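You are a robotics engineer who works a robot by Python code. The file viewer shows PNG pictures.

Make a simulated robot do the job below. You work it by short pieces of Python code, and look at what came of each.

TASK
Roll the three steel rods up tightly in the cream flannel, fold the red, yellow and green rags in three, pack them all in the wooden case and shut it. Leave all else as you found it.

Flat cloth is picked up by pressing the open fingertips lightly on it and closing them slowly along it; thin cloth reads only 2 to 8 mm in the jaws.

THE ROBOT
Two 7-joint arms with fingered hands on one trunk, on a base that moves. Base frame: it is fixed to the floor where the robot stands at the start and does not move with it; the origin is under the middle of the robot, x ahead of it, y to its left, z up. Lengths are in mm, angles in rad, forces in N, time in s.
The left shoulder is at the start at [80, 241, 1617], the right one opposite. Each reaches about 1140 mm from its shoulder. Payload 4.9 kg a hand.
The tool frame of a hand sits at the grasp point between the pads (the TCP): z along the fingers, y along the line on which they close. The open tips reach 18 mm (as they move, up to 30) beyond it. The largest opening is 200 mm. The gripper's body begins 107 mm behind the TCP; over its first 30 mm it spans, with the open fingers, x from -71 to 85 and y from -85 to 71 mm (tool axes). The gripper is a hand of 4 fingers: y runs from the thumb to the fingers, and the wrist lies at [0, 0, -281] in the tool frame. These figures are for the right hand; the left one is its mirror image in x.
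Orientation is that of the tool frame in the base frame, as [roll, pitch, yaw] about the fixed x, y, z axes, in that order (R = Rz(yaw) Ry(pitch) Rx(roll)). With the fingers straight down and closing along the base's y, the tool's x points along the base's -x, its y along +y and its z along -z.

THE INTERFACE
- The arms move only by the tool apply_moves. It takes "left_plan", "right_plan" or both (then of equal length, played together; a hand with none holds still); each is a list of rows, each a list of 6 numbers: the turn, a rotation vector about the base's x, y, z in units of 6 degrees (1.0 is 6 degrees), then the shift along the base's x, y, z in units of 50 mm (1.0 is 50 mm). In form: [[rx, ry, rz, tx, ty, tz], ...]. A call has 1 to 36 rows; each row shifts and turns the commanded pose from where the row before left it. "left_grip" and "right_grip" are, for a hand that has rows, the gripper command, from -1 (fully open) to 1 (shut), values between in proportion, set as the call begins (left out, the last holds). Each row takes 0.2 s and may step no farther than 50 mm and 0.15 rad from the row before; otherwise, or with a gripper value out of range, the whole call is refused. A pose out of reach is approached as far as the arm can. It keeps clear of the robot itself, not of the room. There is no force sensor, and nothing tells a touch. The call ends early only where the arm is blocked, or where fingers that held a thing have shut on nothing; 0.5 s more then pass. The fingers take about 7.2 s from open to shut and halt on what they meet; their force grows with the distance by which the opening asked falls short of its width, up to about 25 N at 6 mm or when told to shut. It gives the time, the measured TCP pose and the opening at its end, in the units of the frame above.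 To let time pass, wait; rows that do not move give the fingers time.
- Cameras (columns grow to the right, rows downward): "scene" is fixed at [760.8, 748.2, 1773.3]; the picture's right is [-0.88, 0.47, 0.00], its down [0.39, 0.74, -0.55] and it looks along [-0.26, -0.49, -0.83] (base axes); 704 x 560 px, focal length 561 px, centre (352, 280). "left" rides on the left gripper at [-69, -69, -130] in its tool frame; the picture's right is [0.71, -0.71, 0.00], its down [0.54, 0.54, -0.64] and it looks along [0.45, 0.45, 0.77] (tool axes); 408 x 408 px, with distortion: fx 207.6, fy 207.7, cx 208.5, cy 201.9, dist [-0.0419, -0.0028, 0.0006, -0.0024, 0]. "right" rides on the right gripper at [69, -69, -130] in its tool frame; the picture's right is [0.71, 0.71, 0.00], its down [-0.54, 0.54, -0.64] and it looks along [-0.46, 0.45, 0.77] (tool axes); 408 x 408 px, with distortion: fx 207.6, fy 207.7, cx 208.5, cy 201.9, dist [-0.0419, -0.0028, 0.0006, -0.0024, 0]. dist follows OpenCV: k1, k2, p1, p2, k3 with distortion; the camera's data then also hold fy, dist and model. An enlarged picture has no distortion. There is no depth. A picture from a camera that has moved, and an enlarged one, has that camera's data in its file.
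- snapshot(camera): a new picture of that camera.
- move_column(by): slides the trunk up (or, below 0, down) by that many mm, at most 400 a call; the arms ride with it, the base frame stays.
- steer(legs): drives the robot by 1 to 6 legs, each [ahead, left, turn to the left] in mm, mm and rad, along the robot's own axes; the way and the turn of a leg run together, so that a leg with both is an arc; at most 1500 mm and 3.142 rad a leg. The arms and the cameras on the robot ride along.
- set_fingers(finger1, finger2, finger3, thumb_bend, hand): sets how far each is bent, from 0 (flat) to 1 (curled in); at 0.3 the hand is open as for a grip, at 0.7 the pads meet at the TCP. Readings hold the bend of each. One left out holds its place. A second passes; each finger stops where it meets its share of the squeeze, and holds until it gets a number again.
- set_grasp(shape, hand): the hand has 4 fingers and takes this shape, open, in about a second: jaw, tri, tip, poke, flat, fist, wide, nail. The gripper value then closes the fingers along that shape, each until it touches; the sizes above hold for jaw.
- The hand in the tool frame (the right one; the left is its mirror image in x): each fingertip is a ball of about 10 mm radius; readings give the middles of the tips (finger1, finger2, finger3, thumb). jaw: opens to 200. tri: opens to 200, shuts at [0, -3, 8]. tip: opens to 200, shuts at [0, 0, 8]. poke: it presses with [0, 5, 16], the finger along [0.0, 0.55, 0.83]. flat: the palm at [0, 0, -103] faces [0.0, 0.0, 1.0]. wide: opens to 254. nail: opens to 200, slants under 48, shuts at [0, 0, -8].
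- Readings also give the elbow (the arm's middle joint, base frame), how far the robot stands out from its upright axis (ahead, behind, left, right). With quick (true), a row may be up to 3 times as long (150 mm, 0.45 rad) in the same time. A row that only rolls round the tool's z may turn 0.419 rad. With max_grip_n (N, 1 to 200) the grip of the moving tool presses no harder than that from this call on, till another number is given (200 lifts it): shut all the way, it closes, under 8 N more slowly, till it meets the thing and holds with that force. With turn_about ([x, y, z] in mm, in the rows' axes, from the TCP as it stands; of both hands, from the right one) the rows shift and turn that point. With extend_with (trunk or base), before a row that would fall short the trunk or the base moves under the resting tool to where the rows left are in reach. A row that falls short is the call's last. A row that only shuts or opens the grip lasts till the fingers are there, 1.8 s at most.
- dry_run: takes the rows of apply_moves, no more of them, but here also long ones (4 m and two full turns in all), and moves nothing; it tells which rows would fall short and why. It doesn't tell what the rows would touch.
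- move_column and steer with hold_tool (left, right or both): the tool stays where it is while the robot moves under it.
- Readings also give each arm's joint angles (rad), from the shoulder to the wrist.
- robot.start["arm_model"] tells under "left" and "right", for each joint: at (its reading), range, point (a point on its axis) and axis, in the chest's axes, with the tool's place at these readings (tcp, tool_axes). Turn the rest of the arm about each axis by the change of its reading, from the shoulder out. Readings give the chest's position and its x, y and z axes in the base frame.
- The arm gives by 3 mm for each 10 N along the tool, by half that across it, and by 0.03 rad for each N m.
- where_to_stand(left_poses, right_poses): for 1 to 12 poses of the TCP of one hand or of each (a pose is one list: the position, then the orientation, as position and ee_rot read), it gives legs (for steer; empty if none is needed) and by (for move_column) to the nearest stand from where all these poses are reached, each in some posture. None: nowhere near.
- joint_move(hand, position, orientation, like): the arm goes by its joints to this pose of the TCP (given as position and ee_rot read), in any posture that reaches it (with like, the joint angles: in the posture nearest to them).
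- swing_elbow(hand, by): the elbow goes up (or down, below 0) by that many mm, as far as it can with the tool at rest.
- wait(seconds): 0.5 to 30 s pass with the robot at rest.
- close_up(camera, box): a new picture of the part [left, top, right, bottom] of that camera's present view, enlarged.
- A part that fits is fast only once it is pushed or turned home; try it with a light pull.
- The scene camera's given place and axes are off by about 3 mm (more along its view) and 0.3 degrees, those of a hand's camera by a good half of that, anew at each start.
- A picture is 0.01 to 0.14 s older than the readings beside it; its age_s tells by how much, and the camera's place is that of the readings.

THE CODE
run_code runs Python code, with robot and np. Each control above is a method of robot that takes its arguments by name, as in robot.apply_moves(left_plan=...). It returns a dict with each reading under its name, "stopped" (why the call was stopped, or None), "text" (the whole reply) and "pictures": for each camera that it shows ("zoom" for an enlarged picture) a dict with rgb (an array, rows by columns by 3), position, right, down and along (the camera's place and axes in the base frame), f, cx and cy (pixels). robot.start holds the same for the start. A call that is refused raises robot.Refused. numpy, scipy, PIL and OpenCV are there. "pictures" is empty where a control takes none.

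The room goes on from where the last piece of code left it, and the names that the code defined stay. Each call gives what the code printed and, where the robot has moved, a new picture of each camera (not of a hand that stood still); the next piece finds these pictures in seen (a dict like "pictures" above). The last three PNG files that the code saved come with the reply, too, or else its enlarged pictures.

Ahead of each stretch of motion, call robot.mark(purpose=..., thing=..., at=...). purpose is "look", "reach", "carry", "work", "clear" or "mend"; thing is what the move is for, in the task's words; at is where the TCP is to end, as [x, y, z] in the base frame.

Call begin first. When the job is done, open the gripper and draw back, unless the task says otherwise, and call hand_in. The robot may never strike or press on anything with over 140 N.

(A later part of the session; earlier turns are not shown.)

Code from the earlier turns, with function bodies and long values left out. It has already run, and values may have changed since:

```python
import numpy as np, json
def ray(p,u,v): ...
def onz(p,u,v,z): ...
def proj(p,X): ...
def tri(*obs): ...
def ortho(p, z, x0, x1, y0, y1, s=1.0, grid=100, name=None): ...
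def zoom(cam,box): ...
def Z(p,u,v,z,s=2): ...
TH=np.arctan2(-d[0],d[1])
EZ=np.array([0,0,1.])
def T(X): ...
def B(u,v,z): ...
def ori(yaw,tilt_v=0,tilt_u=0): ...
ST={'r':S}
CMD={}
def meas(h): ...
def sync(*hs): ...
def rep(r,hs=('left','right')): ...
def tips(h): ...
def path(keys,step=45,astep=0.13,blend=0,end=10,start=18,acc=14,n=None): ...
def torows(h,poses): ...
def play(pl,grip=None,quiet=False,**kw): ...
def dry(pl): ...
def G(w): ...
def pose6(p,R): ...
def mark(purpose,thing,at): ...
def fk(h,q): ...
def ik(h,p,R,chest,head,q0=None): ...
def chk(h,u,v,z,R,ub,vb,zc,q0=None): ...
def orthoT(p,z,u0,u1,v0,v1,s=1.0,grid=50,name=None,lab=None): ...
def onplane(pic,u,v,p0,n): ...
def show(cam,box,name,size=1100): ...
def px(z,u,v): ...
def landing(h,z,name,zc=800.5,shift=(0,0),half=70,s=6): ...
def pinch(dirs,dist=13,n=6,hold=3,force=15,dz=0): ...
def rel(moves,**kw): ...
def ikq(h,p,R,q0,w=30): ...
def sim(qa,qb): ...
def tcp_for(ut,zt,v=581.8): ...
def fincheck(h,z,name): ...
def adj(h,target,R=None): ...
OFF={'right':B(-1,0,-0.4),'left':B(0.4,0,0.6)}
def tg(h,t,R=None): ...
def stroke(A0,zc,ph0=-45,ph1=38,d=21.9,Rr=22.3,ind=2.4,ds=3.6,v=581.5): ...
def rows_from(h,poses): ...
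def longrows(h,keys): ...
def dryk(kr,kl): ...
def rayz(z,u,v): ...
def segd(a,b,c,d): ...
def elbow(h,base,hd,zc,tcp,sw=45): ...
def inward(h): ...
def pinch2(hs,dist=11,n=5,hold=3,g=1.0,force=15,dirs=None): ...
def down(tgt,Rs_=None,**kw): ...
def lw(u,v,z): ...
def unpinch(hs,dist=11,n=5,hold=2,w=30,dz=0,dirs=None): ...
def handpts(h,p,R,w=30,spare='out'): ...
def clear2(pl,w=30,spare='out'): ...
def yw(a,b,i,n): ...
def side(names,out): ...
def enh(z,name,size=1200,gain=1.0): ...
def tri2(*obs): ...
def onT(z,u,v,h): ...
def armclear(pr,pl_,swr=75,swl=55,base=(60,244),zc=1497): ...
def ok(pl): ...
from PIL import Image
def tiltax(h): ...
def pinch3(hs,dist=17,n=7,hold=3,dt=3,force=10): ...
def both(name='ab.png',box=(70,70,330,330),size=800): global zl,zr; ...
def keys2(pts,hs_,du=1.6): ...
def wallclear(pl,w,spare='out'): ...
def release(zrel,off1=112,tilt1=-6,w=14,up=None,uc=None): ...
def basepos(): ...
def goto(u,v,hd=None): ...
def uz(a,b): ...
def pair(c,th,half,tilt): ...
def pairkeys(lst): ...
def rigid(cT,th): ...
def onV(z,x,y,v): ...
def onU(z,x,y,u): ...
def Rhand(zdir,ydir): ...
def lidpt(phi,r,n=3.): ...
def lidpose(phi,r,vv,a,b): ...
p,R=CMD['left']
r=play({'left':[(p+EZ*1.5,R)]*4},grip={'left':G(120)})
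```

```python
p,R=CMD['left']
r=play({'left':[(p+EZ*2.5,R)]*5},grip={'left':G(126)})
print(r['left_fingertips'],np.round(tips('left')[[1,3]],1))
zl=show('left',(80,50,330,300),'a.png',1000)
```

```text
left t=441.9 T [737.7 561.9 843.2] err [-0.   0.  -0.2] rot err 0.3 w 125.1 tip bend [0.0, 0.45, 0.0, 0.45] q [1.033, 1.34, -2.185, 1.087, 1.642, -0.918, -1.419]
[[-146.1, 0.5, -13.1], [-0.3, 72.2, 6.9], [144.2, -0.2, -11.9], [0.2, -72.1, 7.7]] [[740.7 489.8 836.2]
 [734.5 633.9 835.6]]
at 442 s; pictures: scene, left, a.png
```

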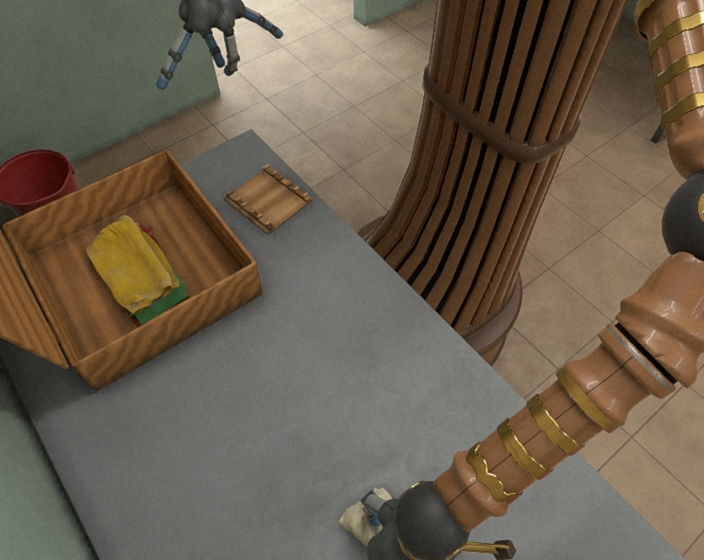

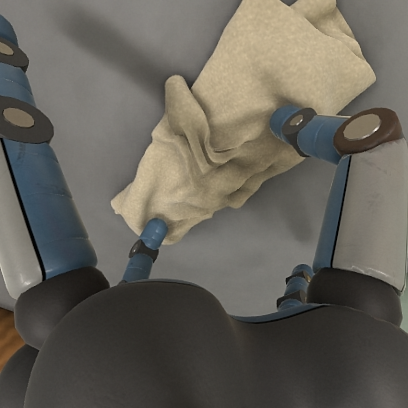

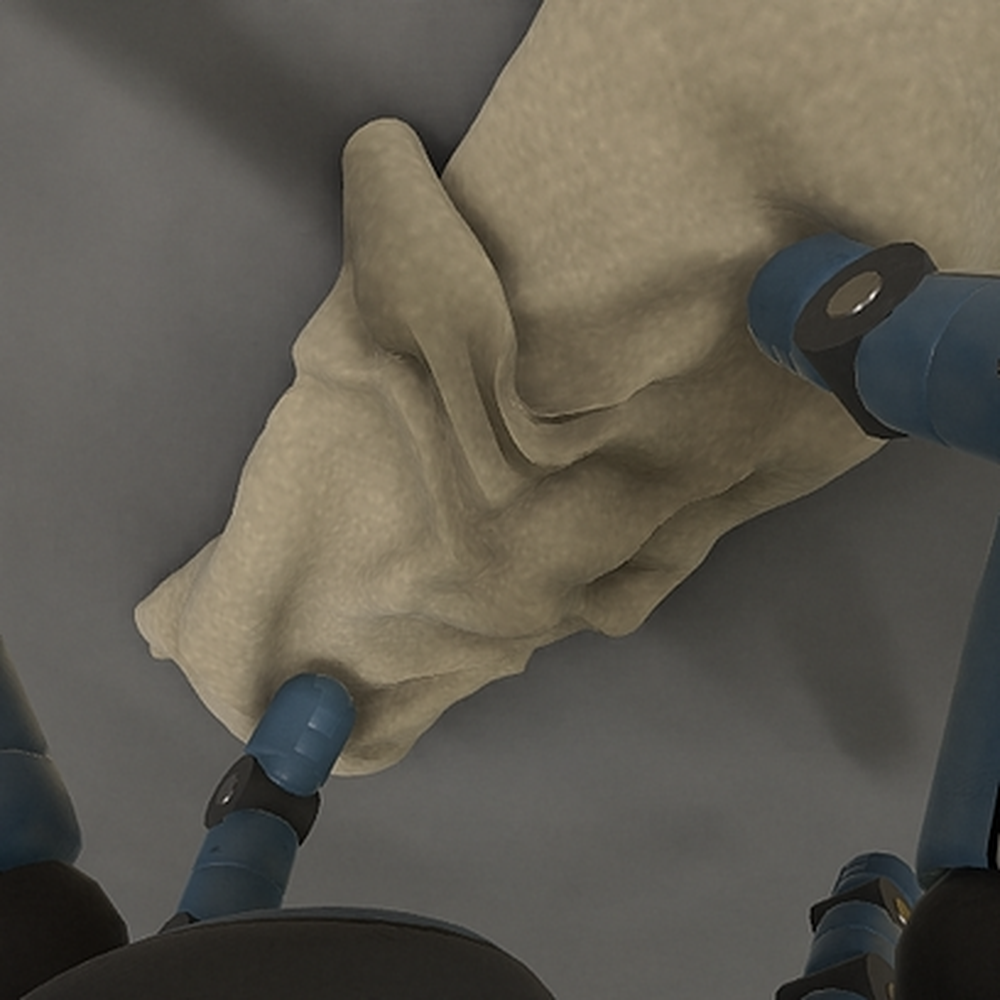

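```python
zl=show('left',(90,0,408,300),'a.png',1000); zs=show('scene',(325,470,425,560),'b.png',900)
im=orthoT(zl,822,660,810,420,720,5,grid=10,name='c.png')
```

```text
at 442 s; pictures: a.png, b.png, c.png
```

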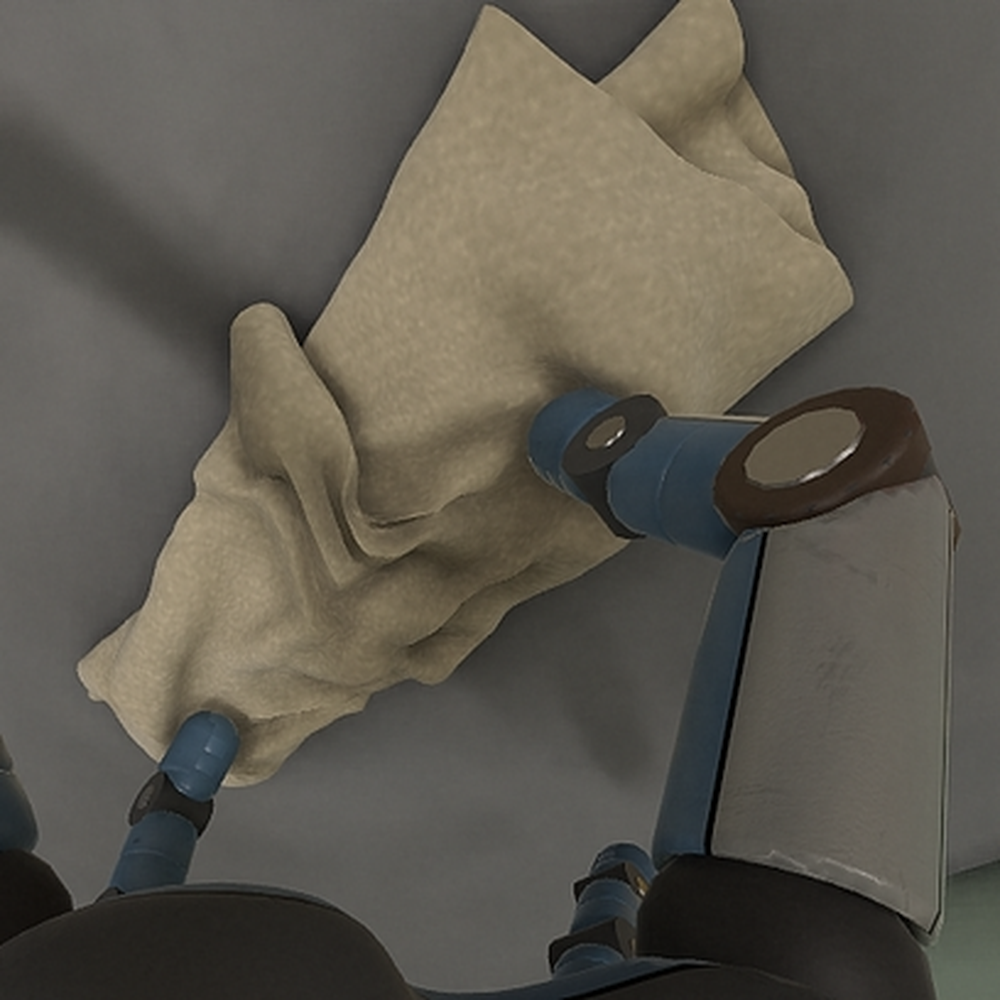

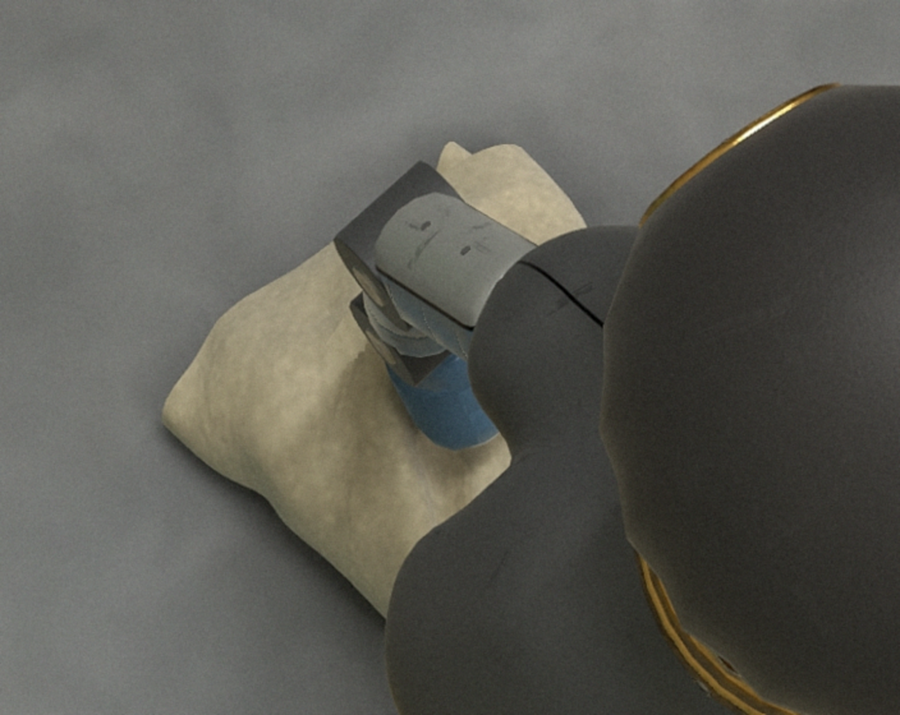

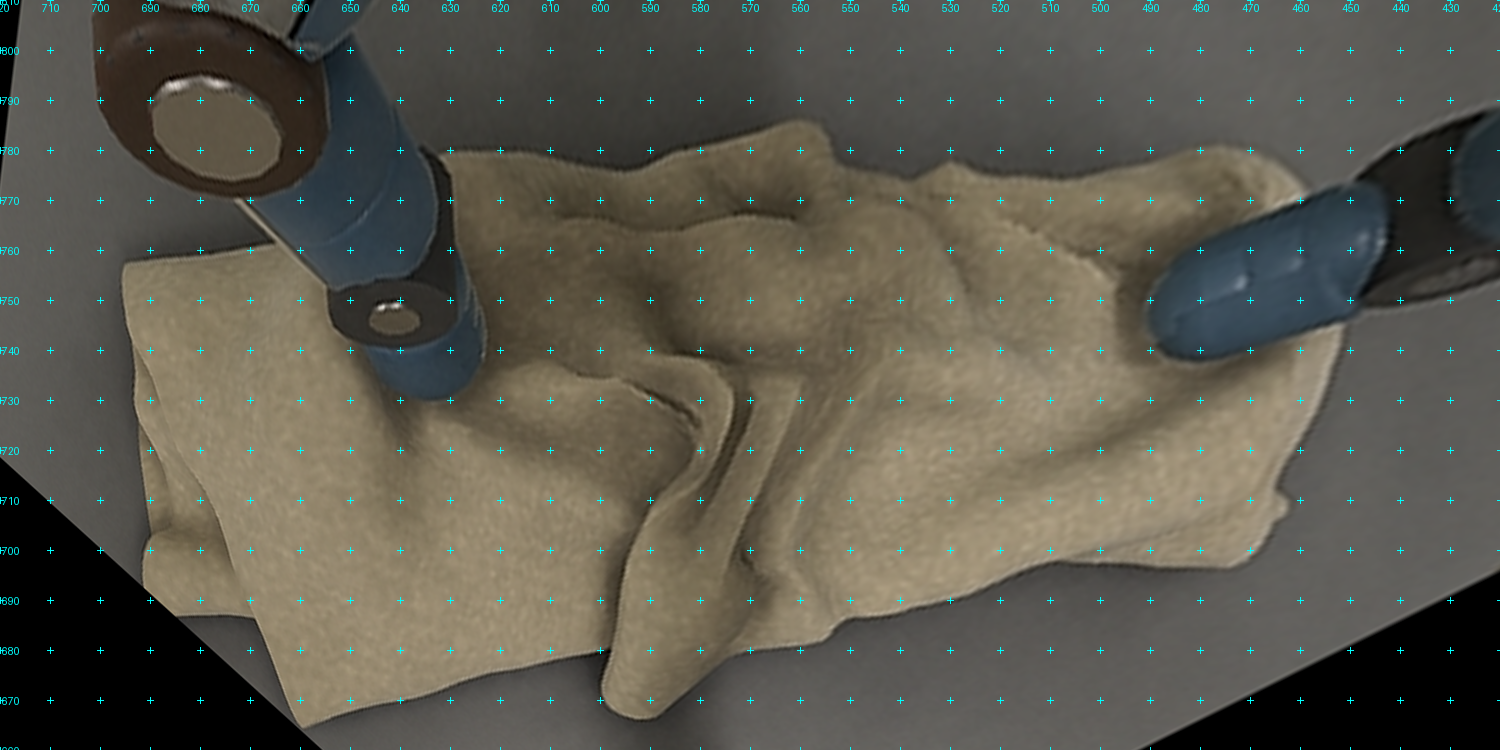

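```python
mark('mend','flannel roll',B(690,650,900))
r=play(path({'left':[tg('left',(730,570,880),ori(-178)),tg('left',(700,660,915),ori(-180))]},blend=12),grip={'left':G(40)})
(bu,bv),h0=basepos(); d=B(55-bu,555-bv,0)
r=robot.steer(legs=[[float(d[0]*np.cos(h0)+d[1]*np.sin(h0)),float(-d[0]*np.sin(h0)+d[1]*np.cos(h0)),float(TH-h0)]],hold_tool='left'); ST['r']=r; sync('left','right')
print(r['stopped'],basepos(),[np.round(T(meas(h)[0]),1) for h in ('left','right')])
pl=path({'right':[tg('right',(640,400,940),ori(0)),tg('right',(705,440,905),ori(0))]},blend=20)
print(clear2(pl,40),ok(pl))
r=play(pl,grip={'right':G(40)})
both(box=(90,60,330,300))
```

```text
left t=443.6 T [699.2 660.4 914.5] err [-0.4  0.4  0.1] rot err 0.2 w 41.2 tip bend [0.0, 0.63, 0.0, 0.62] q [1.182, 1.44, -2.15, 1.117, 1.717, -0.993, -1.639]
None (array([ 56.9, 549.3]), 0.166) [array([701. , 652.6, 914.5]), array([425.8, 156. , 999.8])]
[413, 386, 348, 307, 266, 224, 182, 140, 102, 76, 63, 59] True
right t=458.5 T [705.2 440.8 905.4] err [-0.4  1.3  0. ] rot err 0.2 w 40.8 tip bend [0.0, 0.62, 0.0, 0.62] q [0.592, 1.229, -1.93, 1.611, 1.192, -1.248, -0.429]
at 458 s; pictures: scene, right, left, ab.png
```

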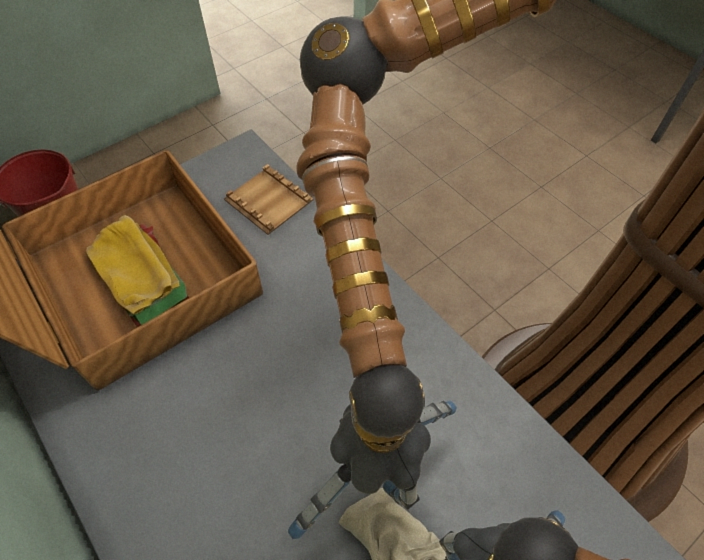

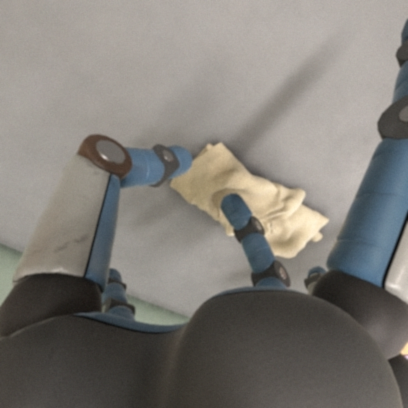

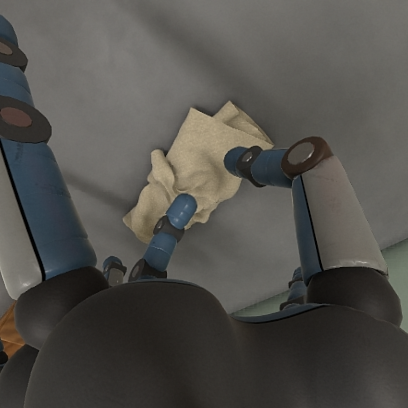

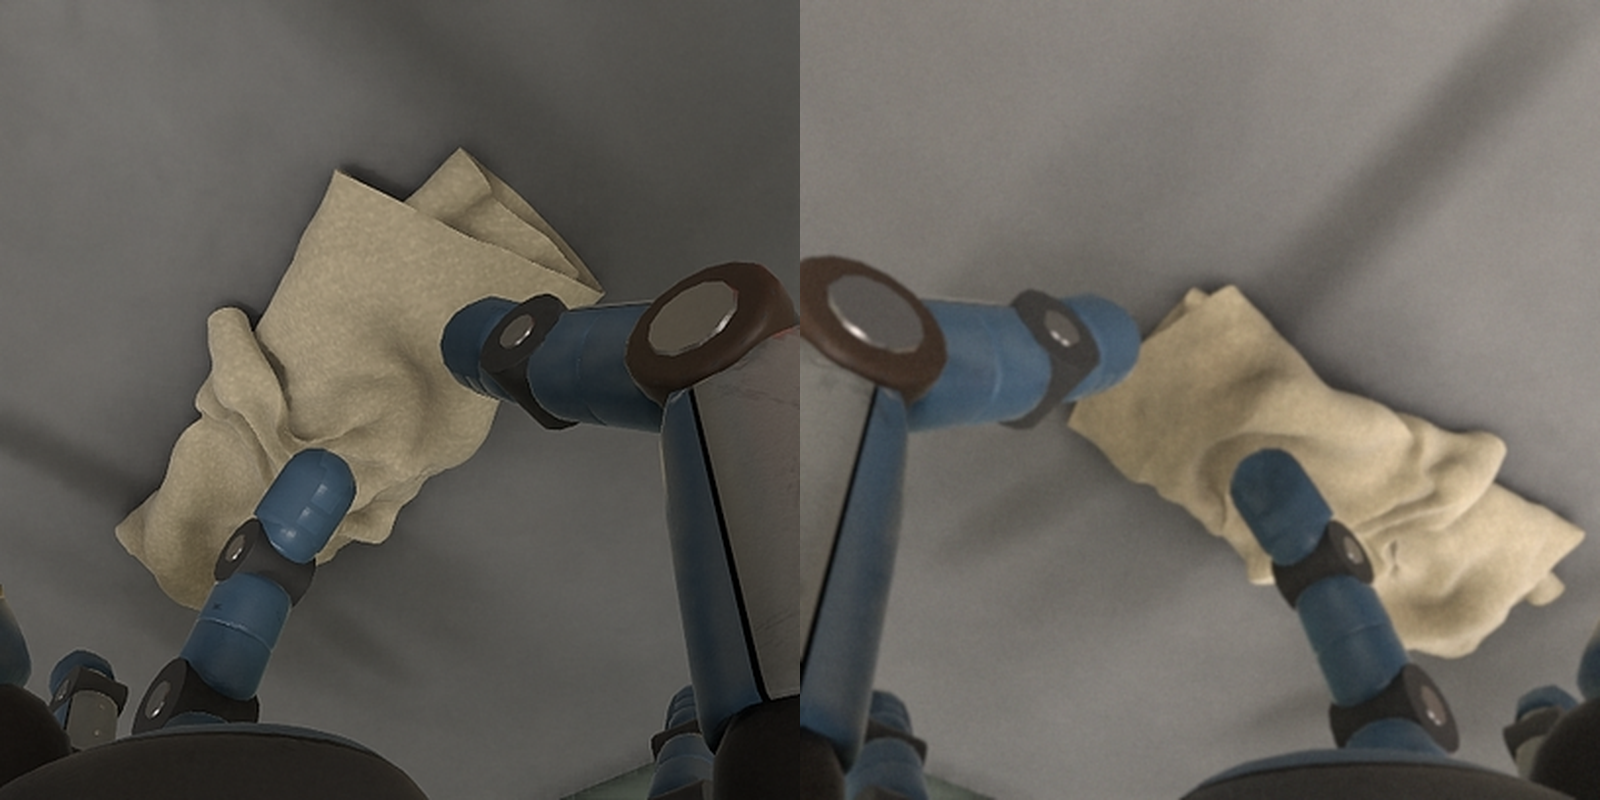

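```python
z2=show('right',(165,125,265,215),'a.png',1000); z1=show('left',(175,90,285,180),'b.png',1000)
zl=zoom('left',(110,80,290,260)); zr=zoom('right',(160,120,340,280))
a=orthoT(zl,812,650,810,560,720,4.5,grid=10); b=orthoT(zr,818,650,810,420,580,4.5,grid=10)
Image.fromarray(np.hstack([np.array(a),np.array(b)])).save('c.png')
```

```text
at 458 s; pictures: a.png, b.png, c.png
```

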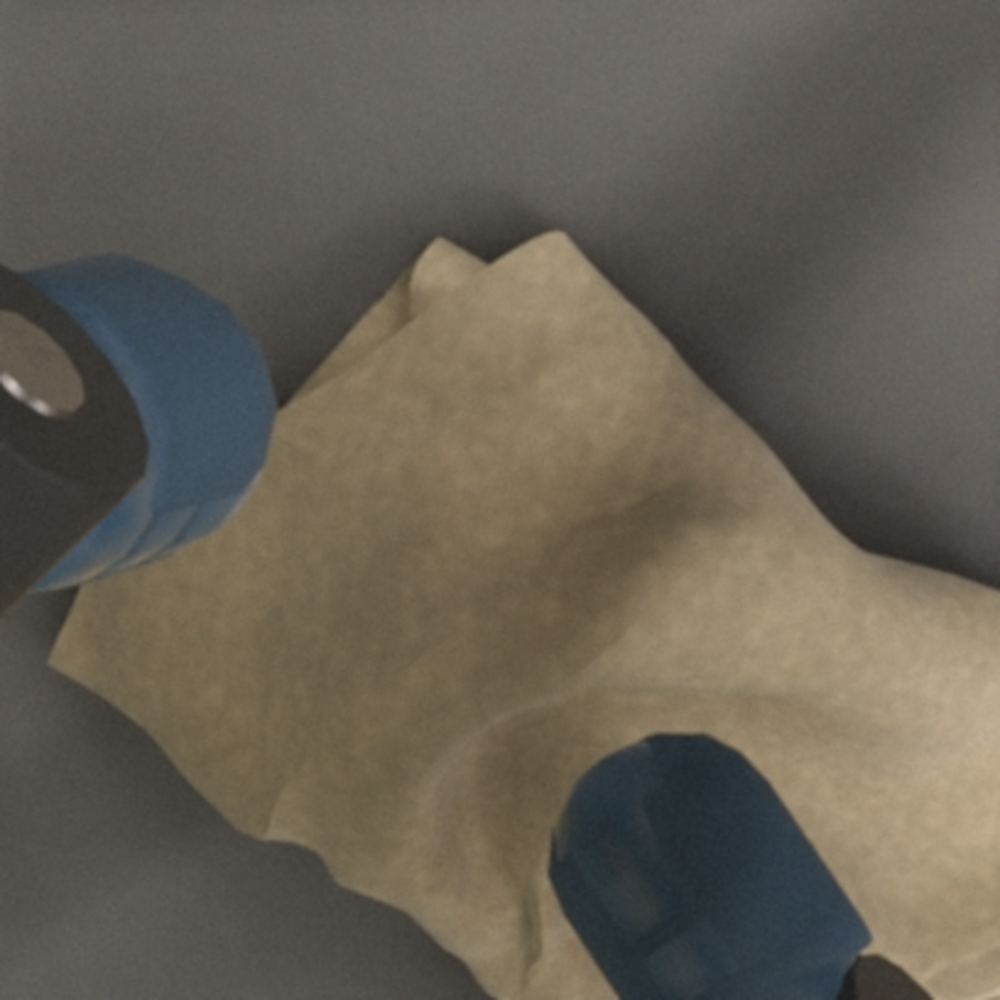

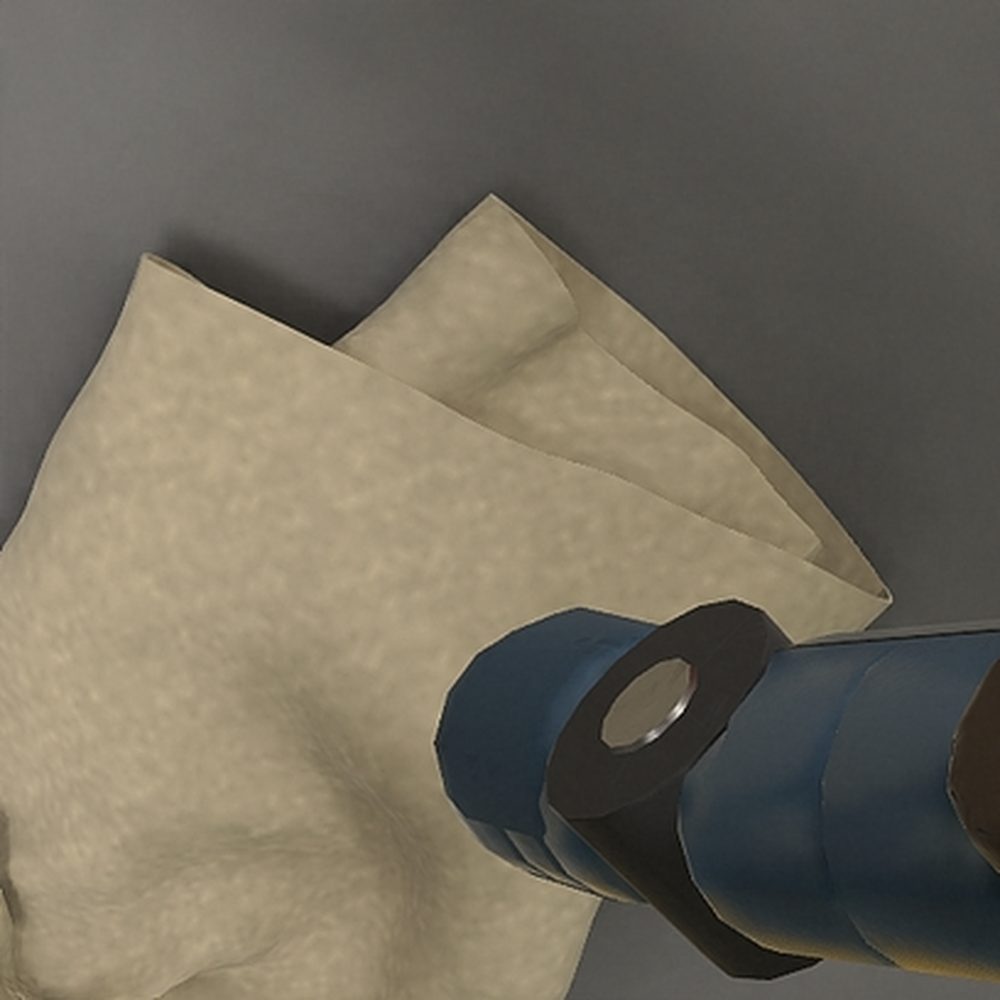

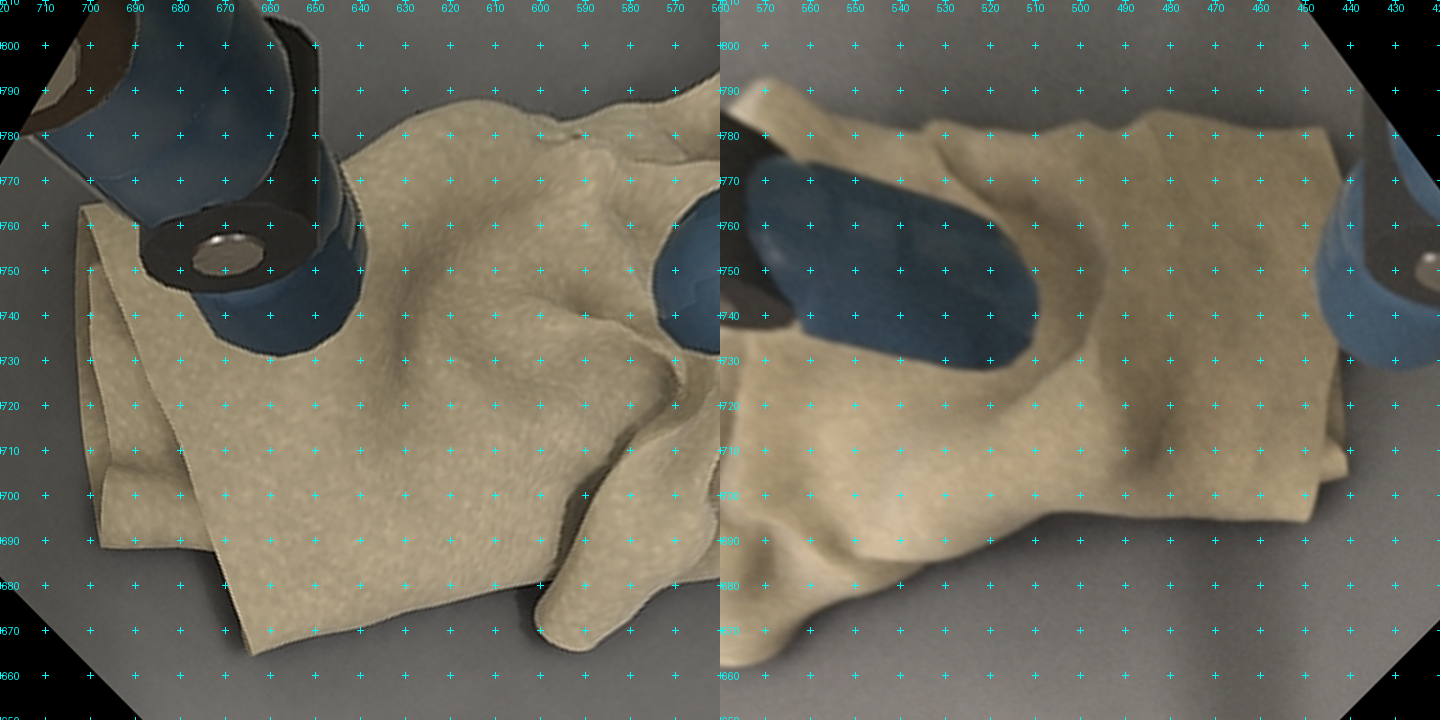

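```python
RLm=ori(-167); RRm=ori(-90,0,6)
mark('mend','flannel roll',B(681,638,818))
pl=path({'left':[tg('left',(685,645,880),ori(-170)),tg('left',(681,639,836),RLm)],'right':[tg('right',(735,455,880),ori(-75,0,5)),tg('right',(740,460,838),RRm)]},blend=8,end=8)
print(len(pl['left']),clear2(pl,32),ok(pl))
sv=dict(CMD); CMD.update({h:pl[h][-1] for h in pl}); p2=rel({'left':[(0,0,-18)],'right':[(0,0,-20)]},n=2); print(clear2(p2,32)); CMD.update(sv)
```

```text
15 [64, 64, 66, 71, 77, 75, 59, 41, 23, 5, -12, -4, 9, 17, 20] True
[20, 20]
at 458 s; pictures: scene
```

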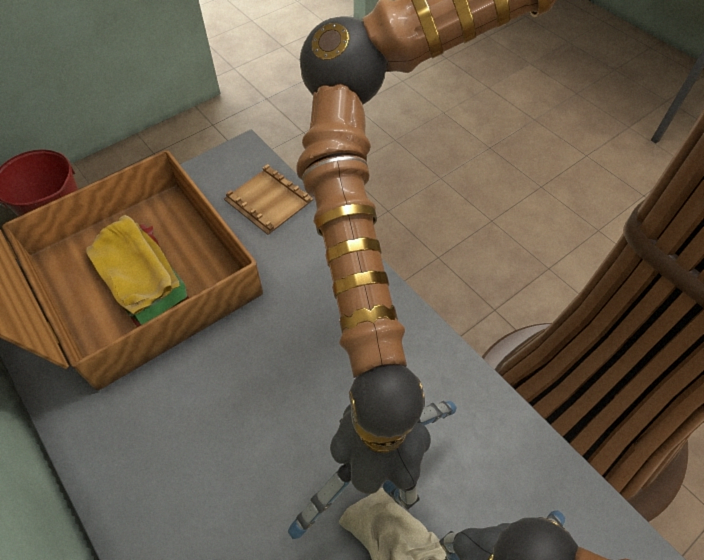

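```python
import inspect
print(T(CMD['left'][0]),T(CMD['right'][0]))
print(ST['r']['text'][:2500])
```

```text
[701.  652.6 914.5] [705.6 439.5 905.4]
t: 458.5
left_position: [577.9, 764.5, 914.5]
left_ee_rot: [-3.142, 0.002, 0.169]
left_grip_width: 40.6
left_shape: tip
left_bend: [0.0, 0.62, 0.0, 0.62]
left_fingertips: [[-146.1, 0.5, -13.1], [0.5, 28.8, 8.4], [146.2, -0.4, -13.8], [0.1, -29.9, 7.6]]
left_joint angles: [0.518, 1.419, -2.108, 1.644, 1.349, -1.052, -0.342]
left_elbow: [363.0, 1053.0, 1410.0]
right_position: [618.7, 555.7, 905.4]
right_ee_rot: [-3.14, -0.003, -2.971]
right_grip_width: 40.8
right_shape: tip
right_bend: [0.0, 0.62, 0.0, 0.62]
right_fingertips: [[145.1, -0.1, -13.0], [0.1, 30.4, 7.9], [-146.0, -0.7, -13.6], [-0.6, -30.2, 8.0]]
right_joint angles: [0.592, 1.229, -1.93, 1.611, 1.192, -1.248, -0.429]
right_elbow: [477.0, 191.0, 1335.0]
right joints allow a turn about the tool's z of: [4.014, -2.618]
trunk travel left (down, up): [-517.0, 323.0]
robot x, y, heading: [-38.6, 550.8, 0.166]
stands out: [810.0, 300.0, 520.0, 520.0]
chest position: [-29.9, 552.8, 1498.6]
chest axes: [[0.9859, 0.1672, -0.0053], [-0.1672, 0.9859, 0.0], [0.0052, 0.0009, 1.0]]
at 458 s; pictures: none, as the robot has not moved
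```

```python
from PIL import Image
ps=robot.snapshot(camera='scene')['pictures']['scene']
Image.fromarray(ps['rgb']).resize((1408,1120),Image.LANCZOS).save('s.png')
both('ab.png',box=(40,40,368,368))
```

```text
at 458 s; pictures: s.png, ab.png
```

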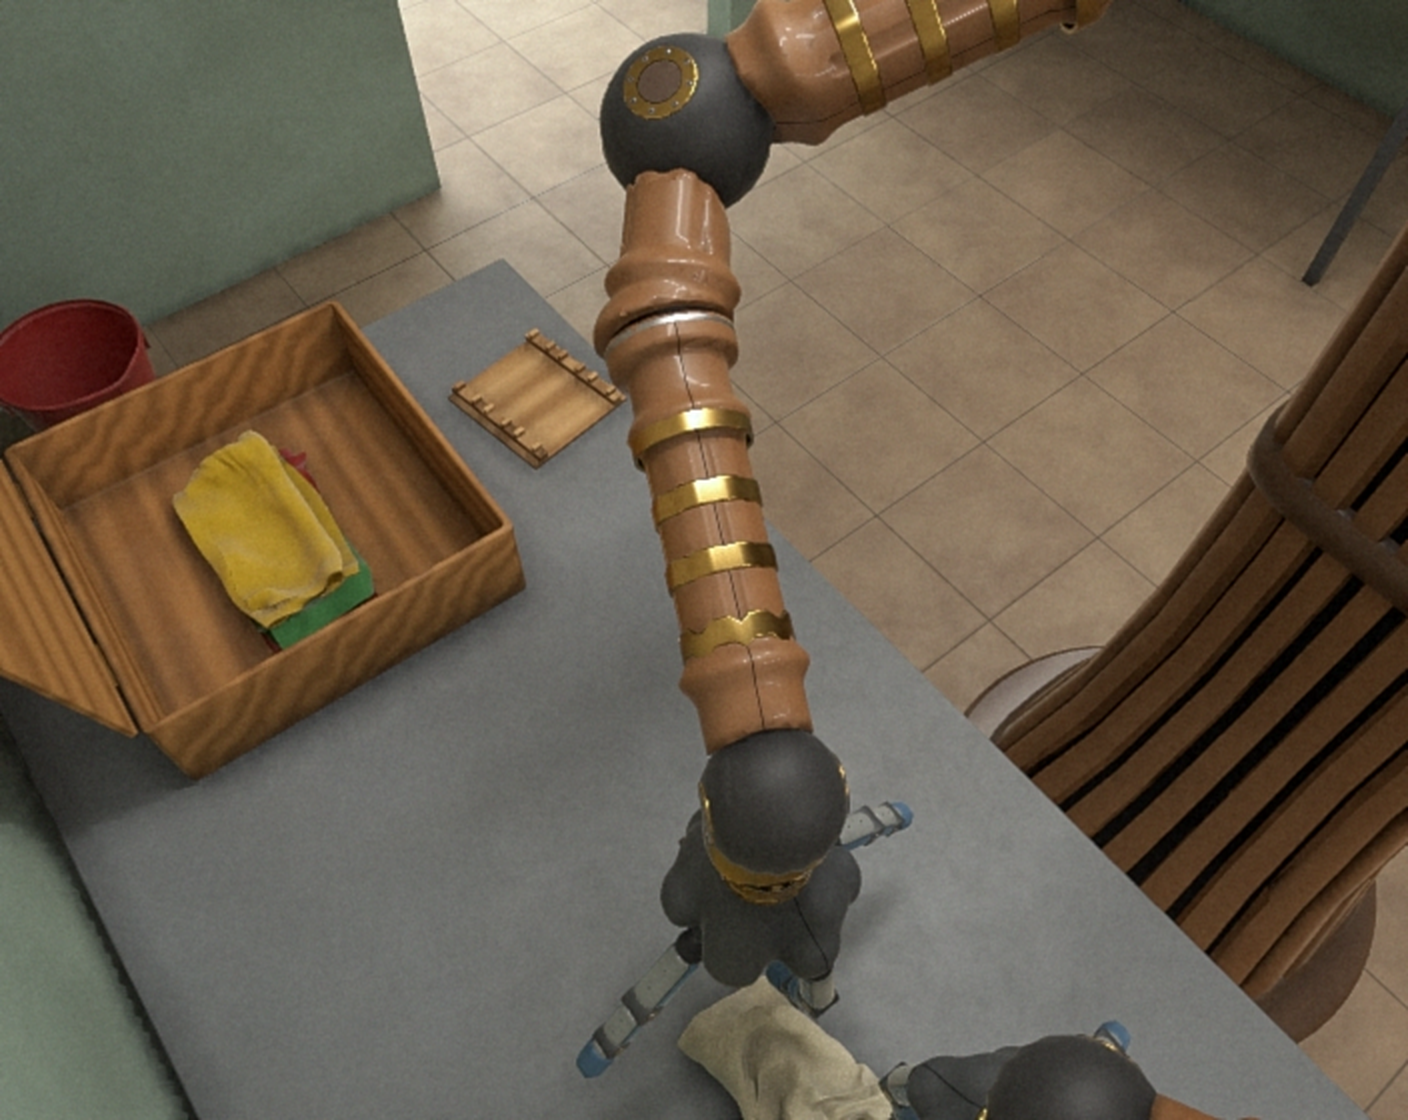

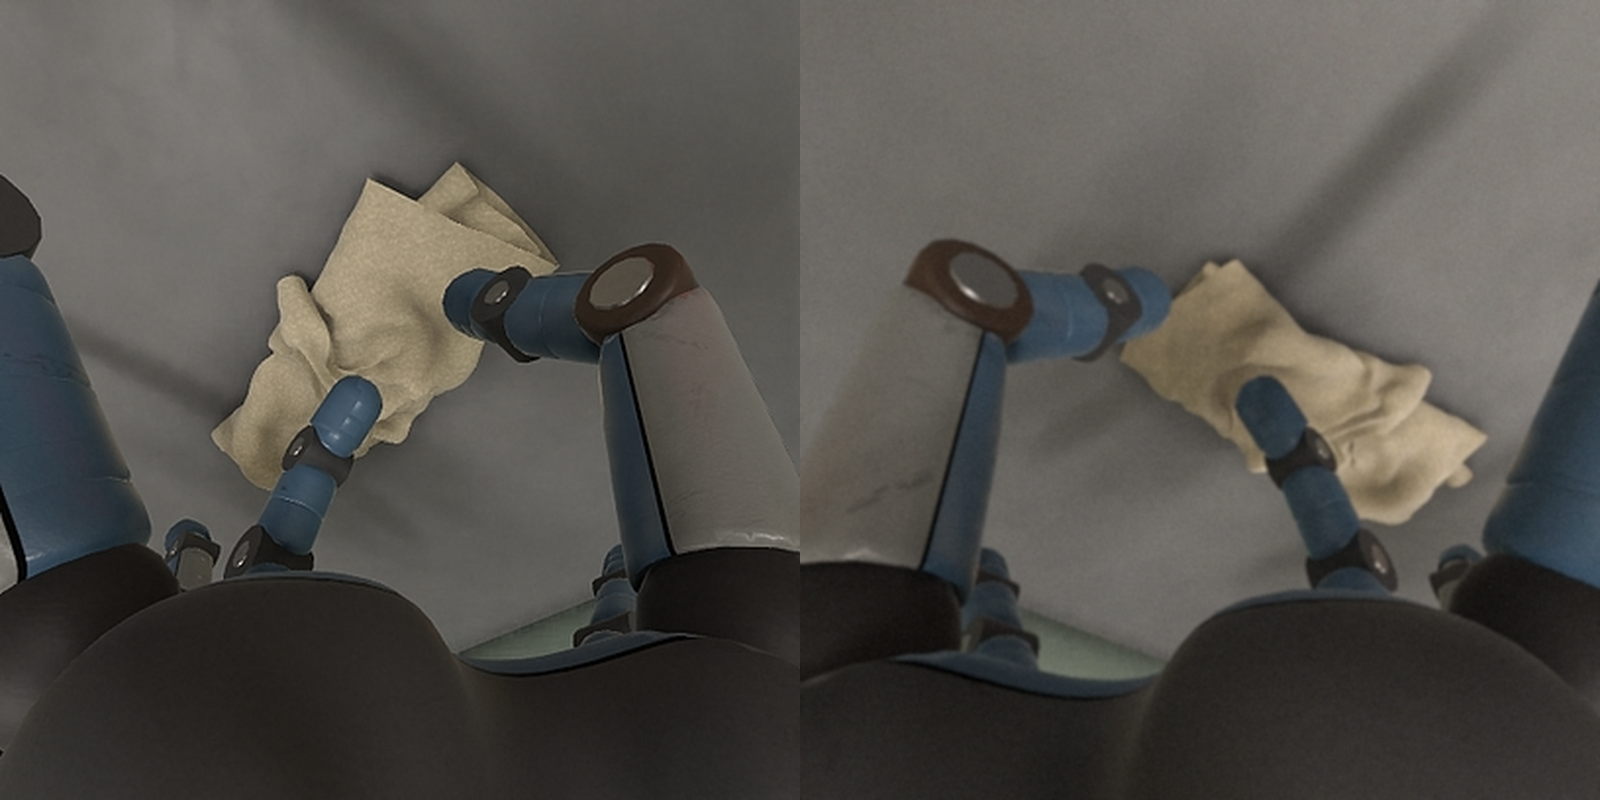

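```python
a=orthoT(zl,815,620,820,400,740,s=3.5,grid=20)
b=orthoT(zr,815,620,820,400,740,s=3.5,grid=20)
im=Image.new('RGB',(a.size[0],a.size[1]*2));im.paste(a,(0,0));im.paste(b,(0,a.size[1]));im.save('o.png')
print(OFF)
print(T(np.array(zl['position'])),T(np.array(zr['position'])))
```

```text
{'right': array([-0.7,  0.4, -0.4]), 'left': array([0.4, 0.1, 0.6])}
[ 632.9  722.7 1044.8] [ 635.7  371.5 1036.9]
at 458 s; pictures: o.png
```

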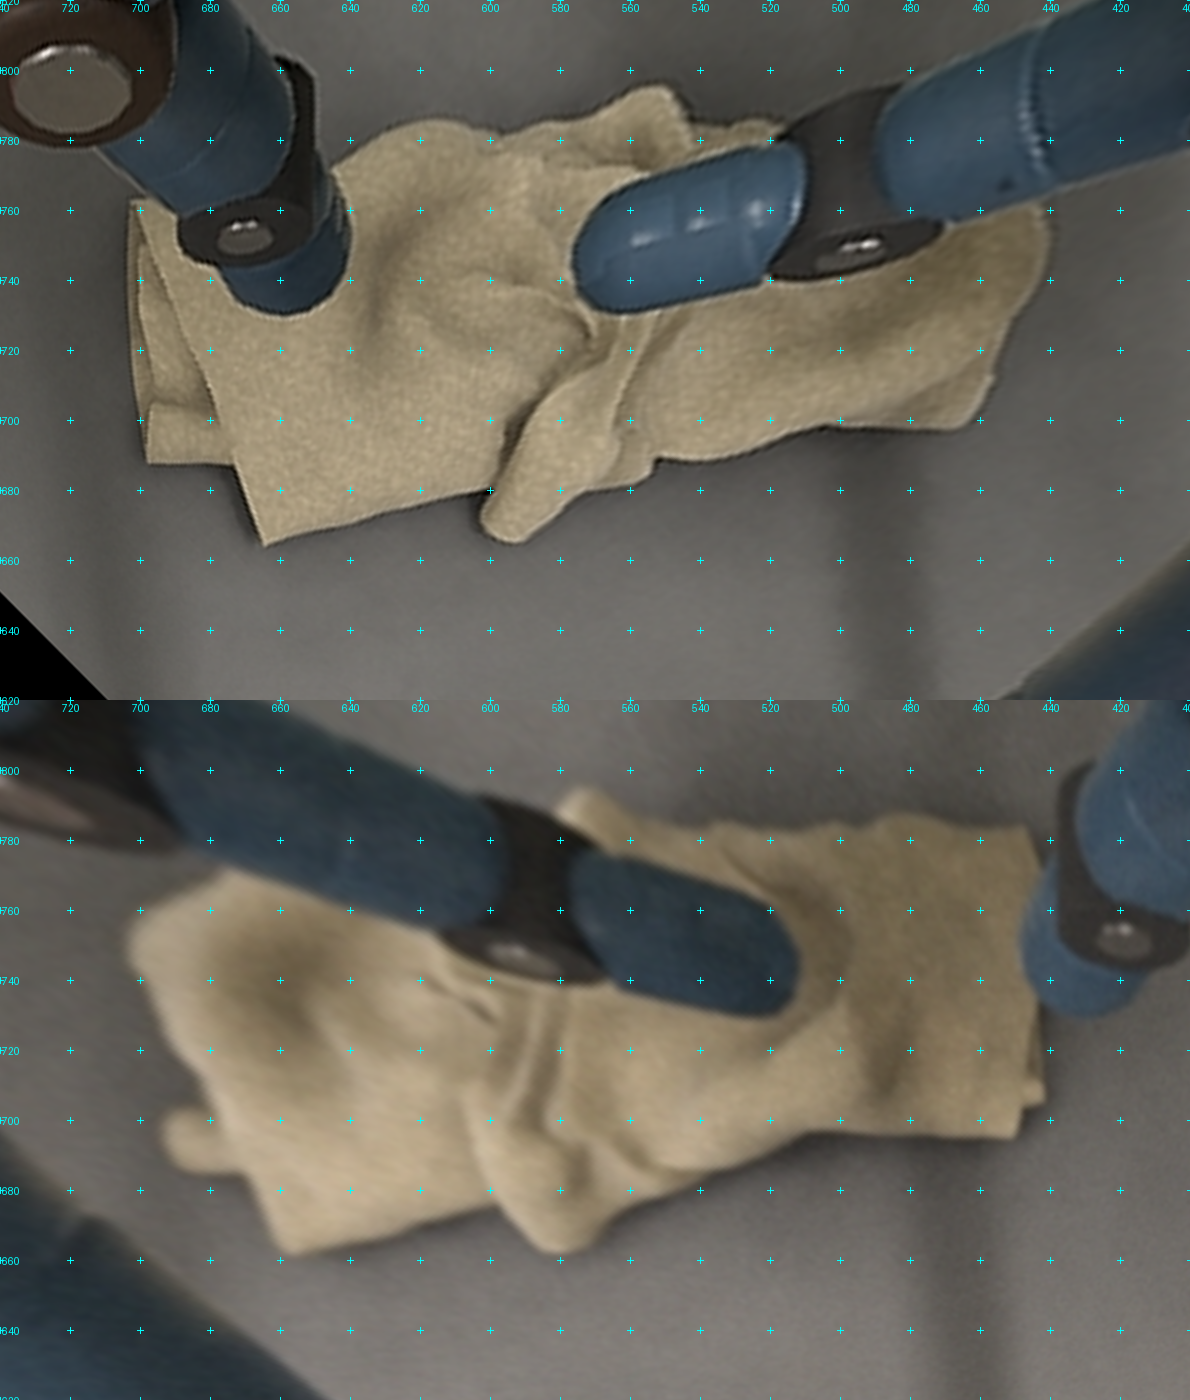

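```python
RL=ori(-167);RR=ori(-90,0,6)
def mk(kl,kr,**kw): return path({'left':kl,'right':kr},**kw)
kl=[tg('left',(697,662,900),ori(-178)),tg('left',(686,648,870),ori(-171)),tg('left',(681,639,845),RL)]
kr=[tg('right',(722,425,895),ori(-45,0,2)),tg('right',(738,440,868),ori(-85,0,6)),tg('right',(740,460,845),RR)]
pl=mk(kl,kr,blend=8,step=25)
print(len(pl['left']),clear2(pl,32),ok(pl))
kr=[tg('right',(722,425,895),ori(45,0,2)),tg('right',(738,440,868),ori(85,0,6)),tg('right',(740,460,845),ori(90,0,6))]
pl2=mk(kl,kr,blend=8,step=25)
print(len(pl2['left']),clear2(pl2,32),ok(pl2))
```

```text
14 [68, 75, 84, 94, 105, 93, 76, 54, 34, 14, 3, 10, 18, 20] True
14 [67, 72, 79, 86, 95, 104, 109, 95, 80, 65, 50, 35, 25, 20] True
at 458 s; pictures: scene
```

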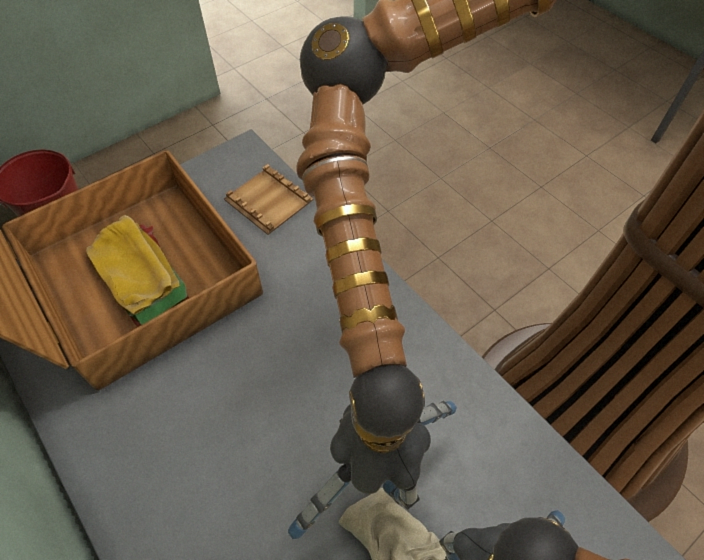

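```python
mark('mend','cream flannel',B(681,639,845))
r=play(pl2,grip={'left':G(32),'right':G(30)},max_grip_n=10)
print(np.round(tips('left')),np.round(tips('right')))
both('ab.png',box=(40,40,368,368))
```

```text
left t=462.0 T [679.8 640.  844.4] err [-0.8  1.   0. ] rot err 0.3 w 32.2 tip bend [0.0, 0.64, 0.0, 0.64] q [0.483, 1.299, -2.149, 1.569, 1.244, -1.018, -0.082]
right t=462.0 T [740.2 460.3 845.1] err [-0.4  0.8 -0.3] rot err 0.1 w 28.9 tip bend [0.0, 0.64, 0.0, 0.64] q [0.49, 1.237, -2.037, 1.389, 1.347, -0.983, -2.129]
[[537. 607. 857.]
 [685. 615. 836.]
 [822. 673. 858.]
 [674. 666. 837.]] [[741. 314. 843.]
 [715. 461. 837.]
 [740. 605. 873.]
 [765. 461. 837.]]
at 462 s; pictures: scene, right, left, ab.png
```

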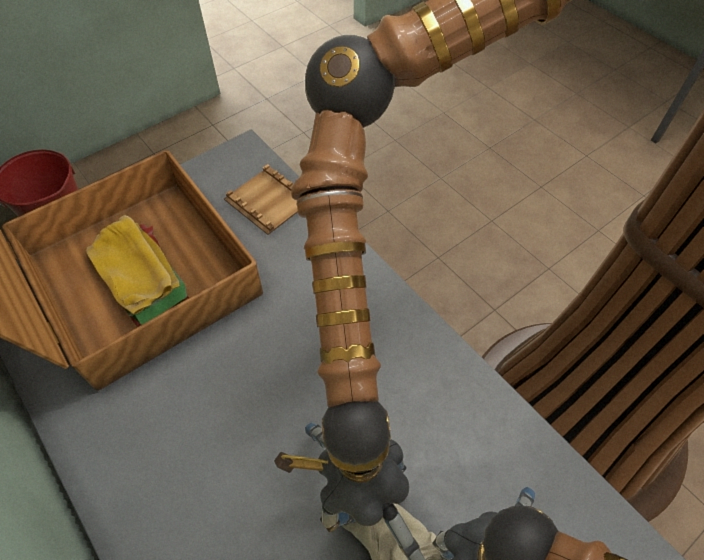

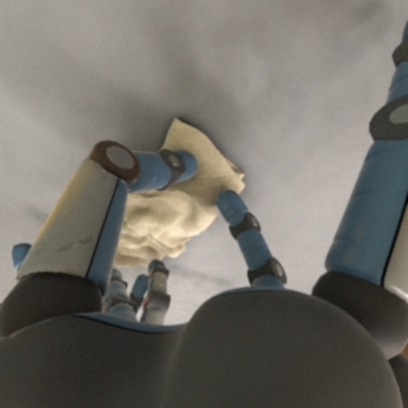

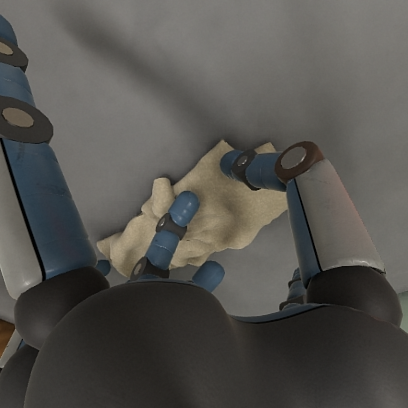

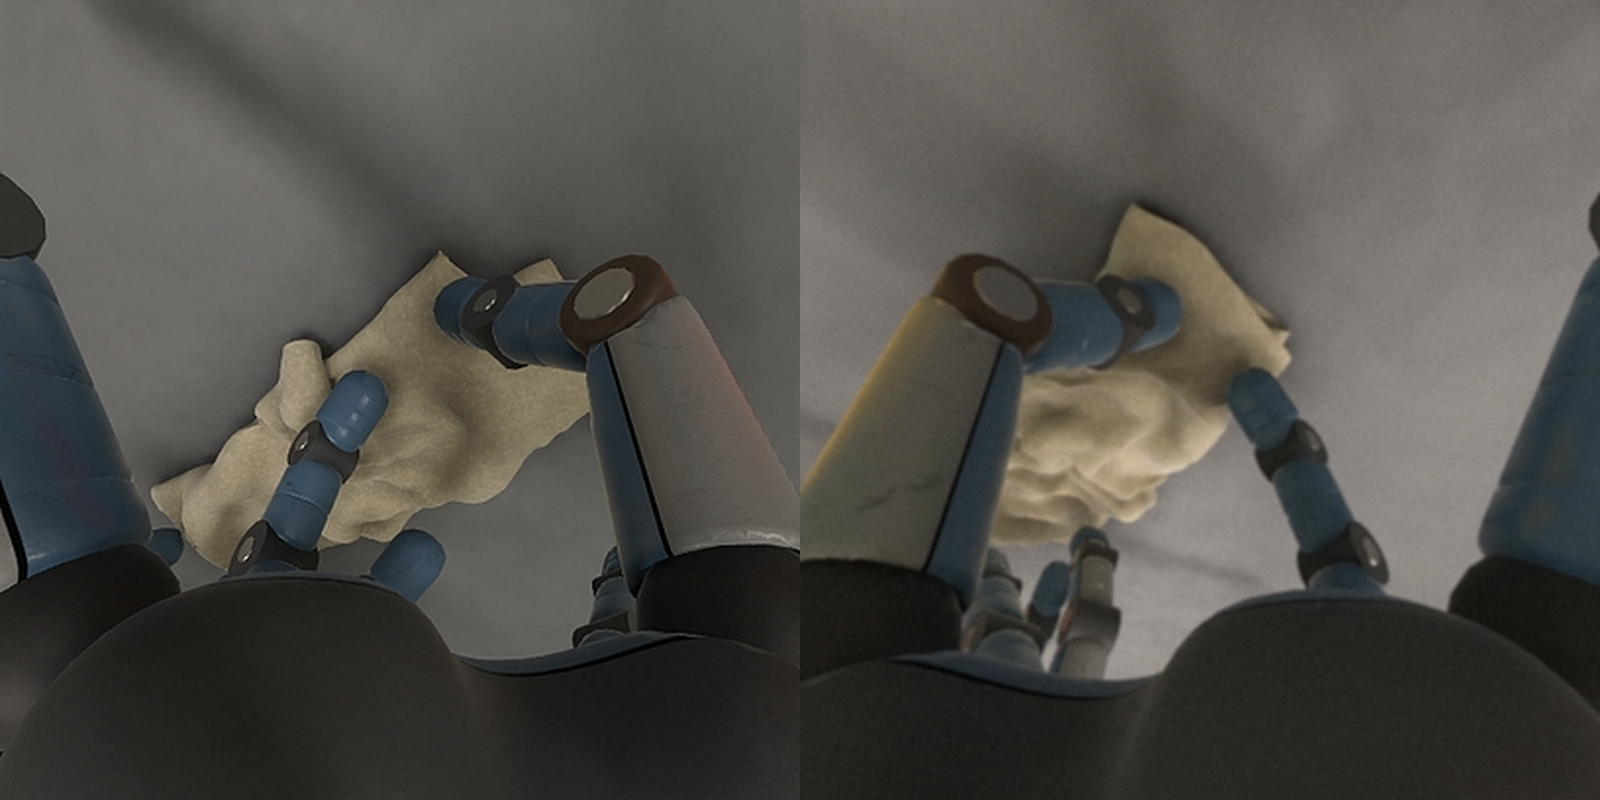

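```python
mark('mend','cream flannel',B(681,635,817.6))
r=down({'left':(681,635,826),'right':(740,460,836)},n=3)
print(np.round(tips('left')),np.round(tips('right')))
both('ab.png',box=(70,70,330,330))
```

```text
left t=463.1 T [681.8 634.7 826.3] err [-0.1  0.8  0.3] rot err 0.4 w 32.2 tip bend [0.0, 0.64, 0.0, 0.64] q [0.464, 1.267, -2.15, 1.52, 1.236, -1.005, -0.098]
right t=463.1 T [740.3 459.8 836.8] err [-0.1  0.7  0.5] rot err 0.1 w 28.9 tip bend [0.0, 0.64, 0.0, 0.64] q [0.487, 1.225, -2.039, 1.372, 1.342, -0.976, -2.138]
[[539. 602. 839.]
 [687. 610. 818.]
 [824. 667. 840.]
 [676. 660. 819.]] [[741. 313. 835.]
 [715. 461. 828.]
 [740. 604. 864.]
 [764. 460. 829.]]
at 463 s; pictures: scene, right, left, ab.png
```

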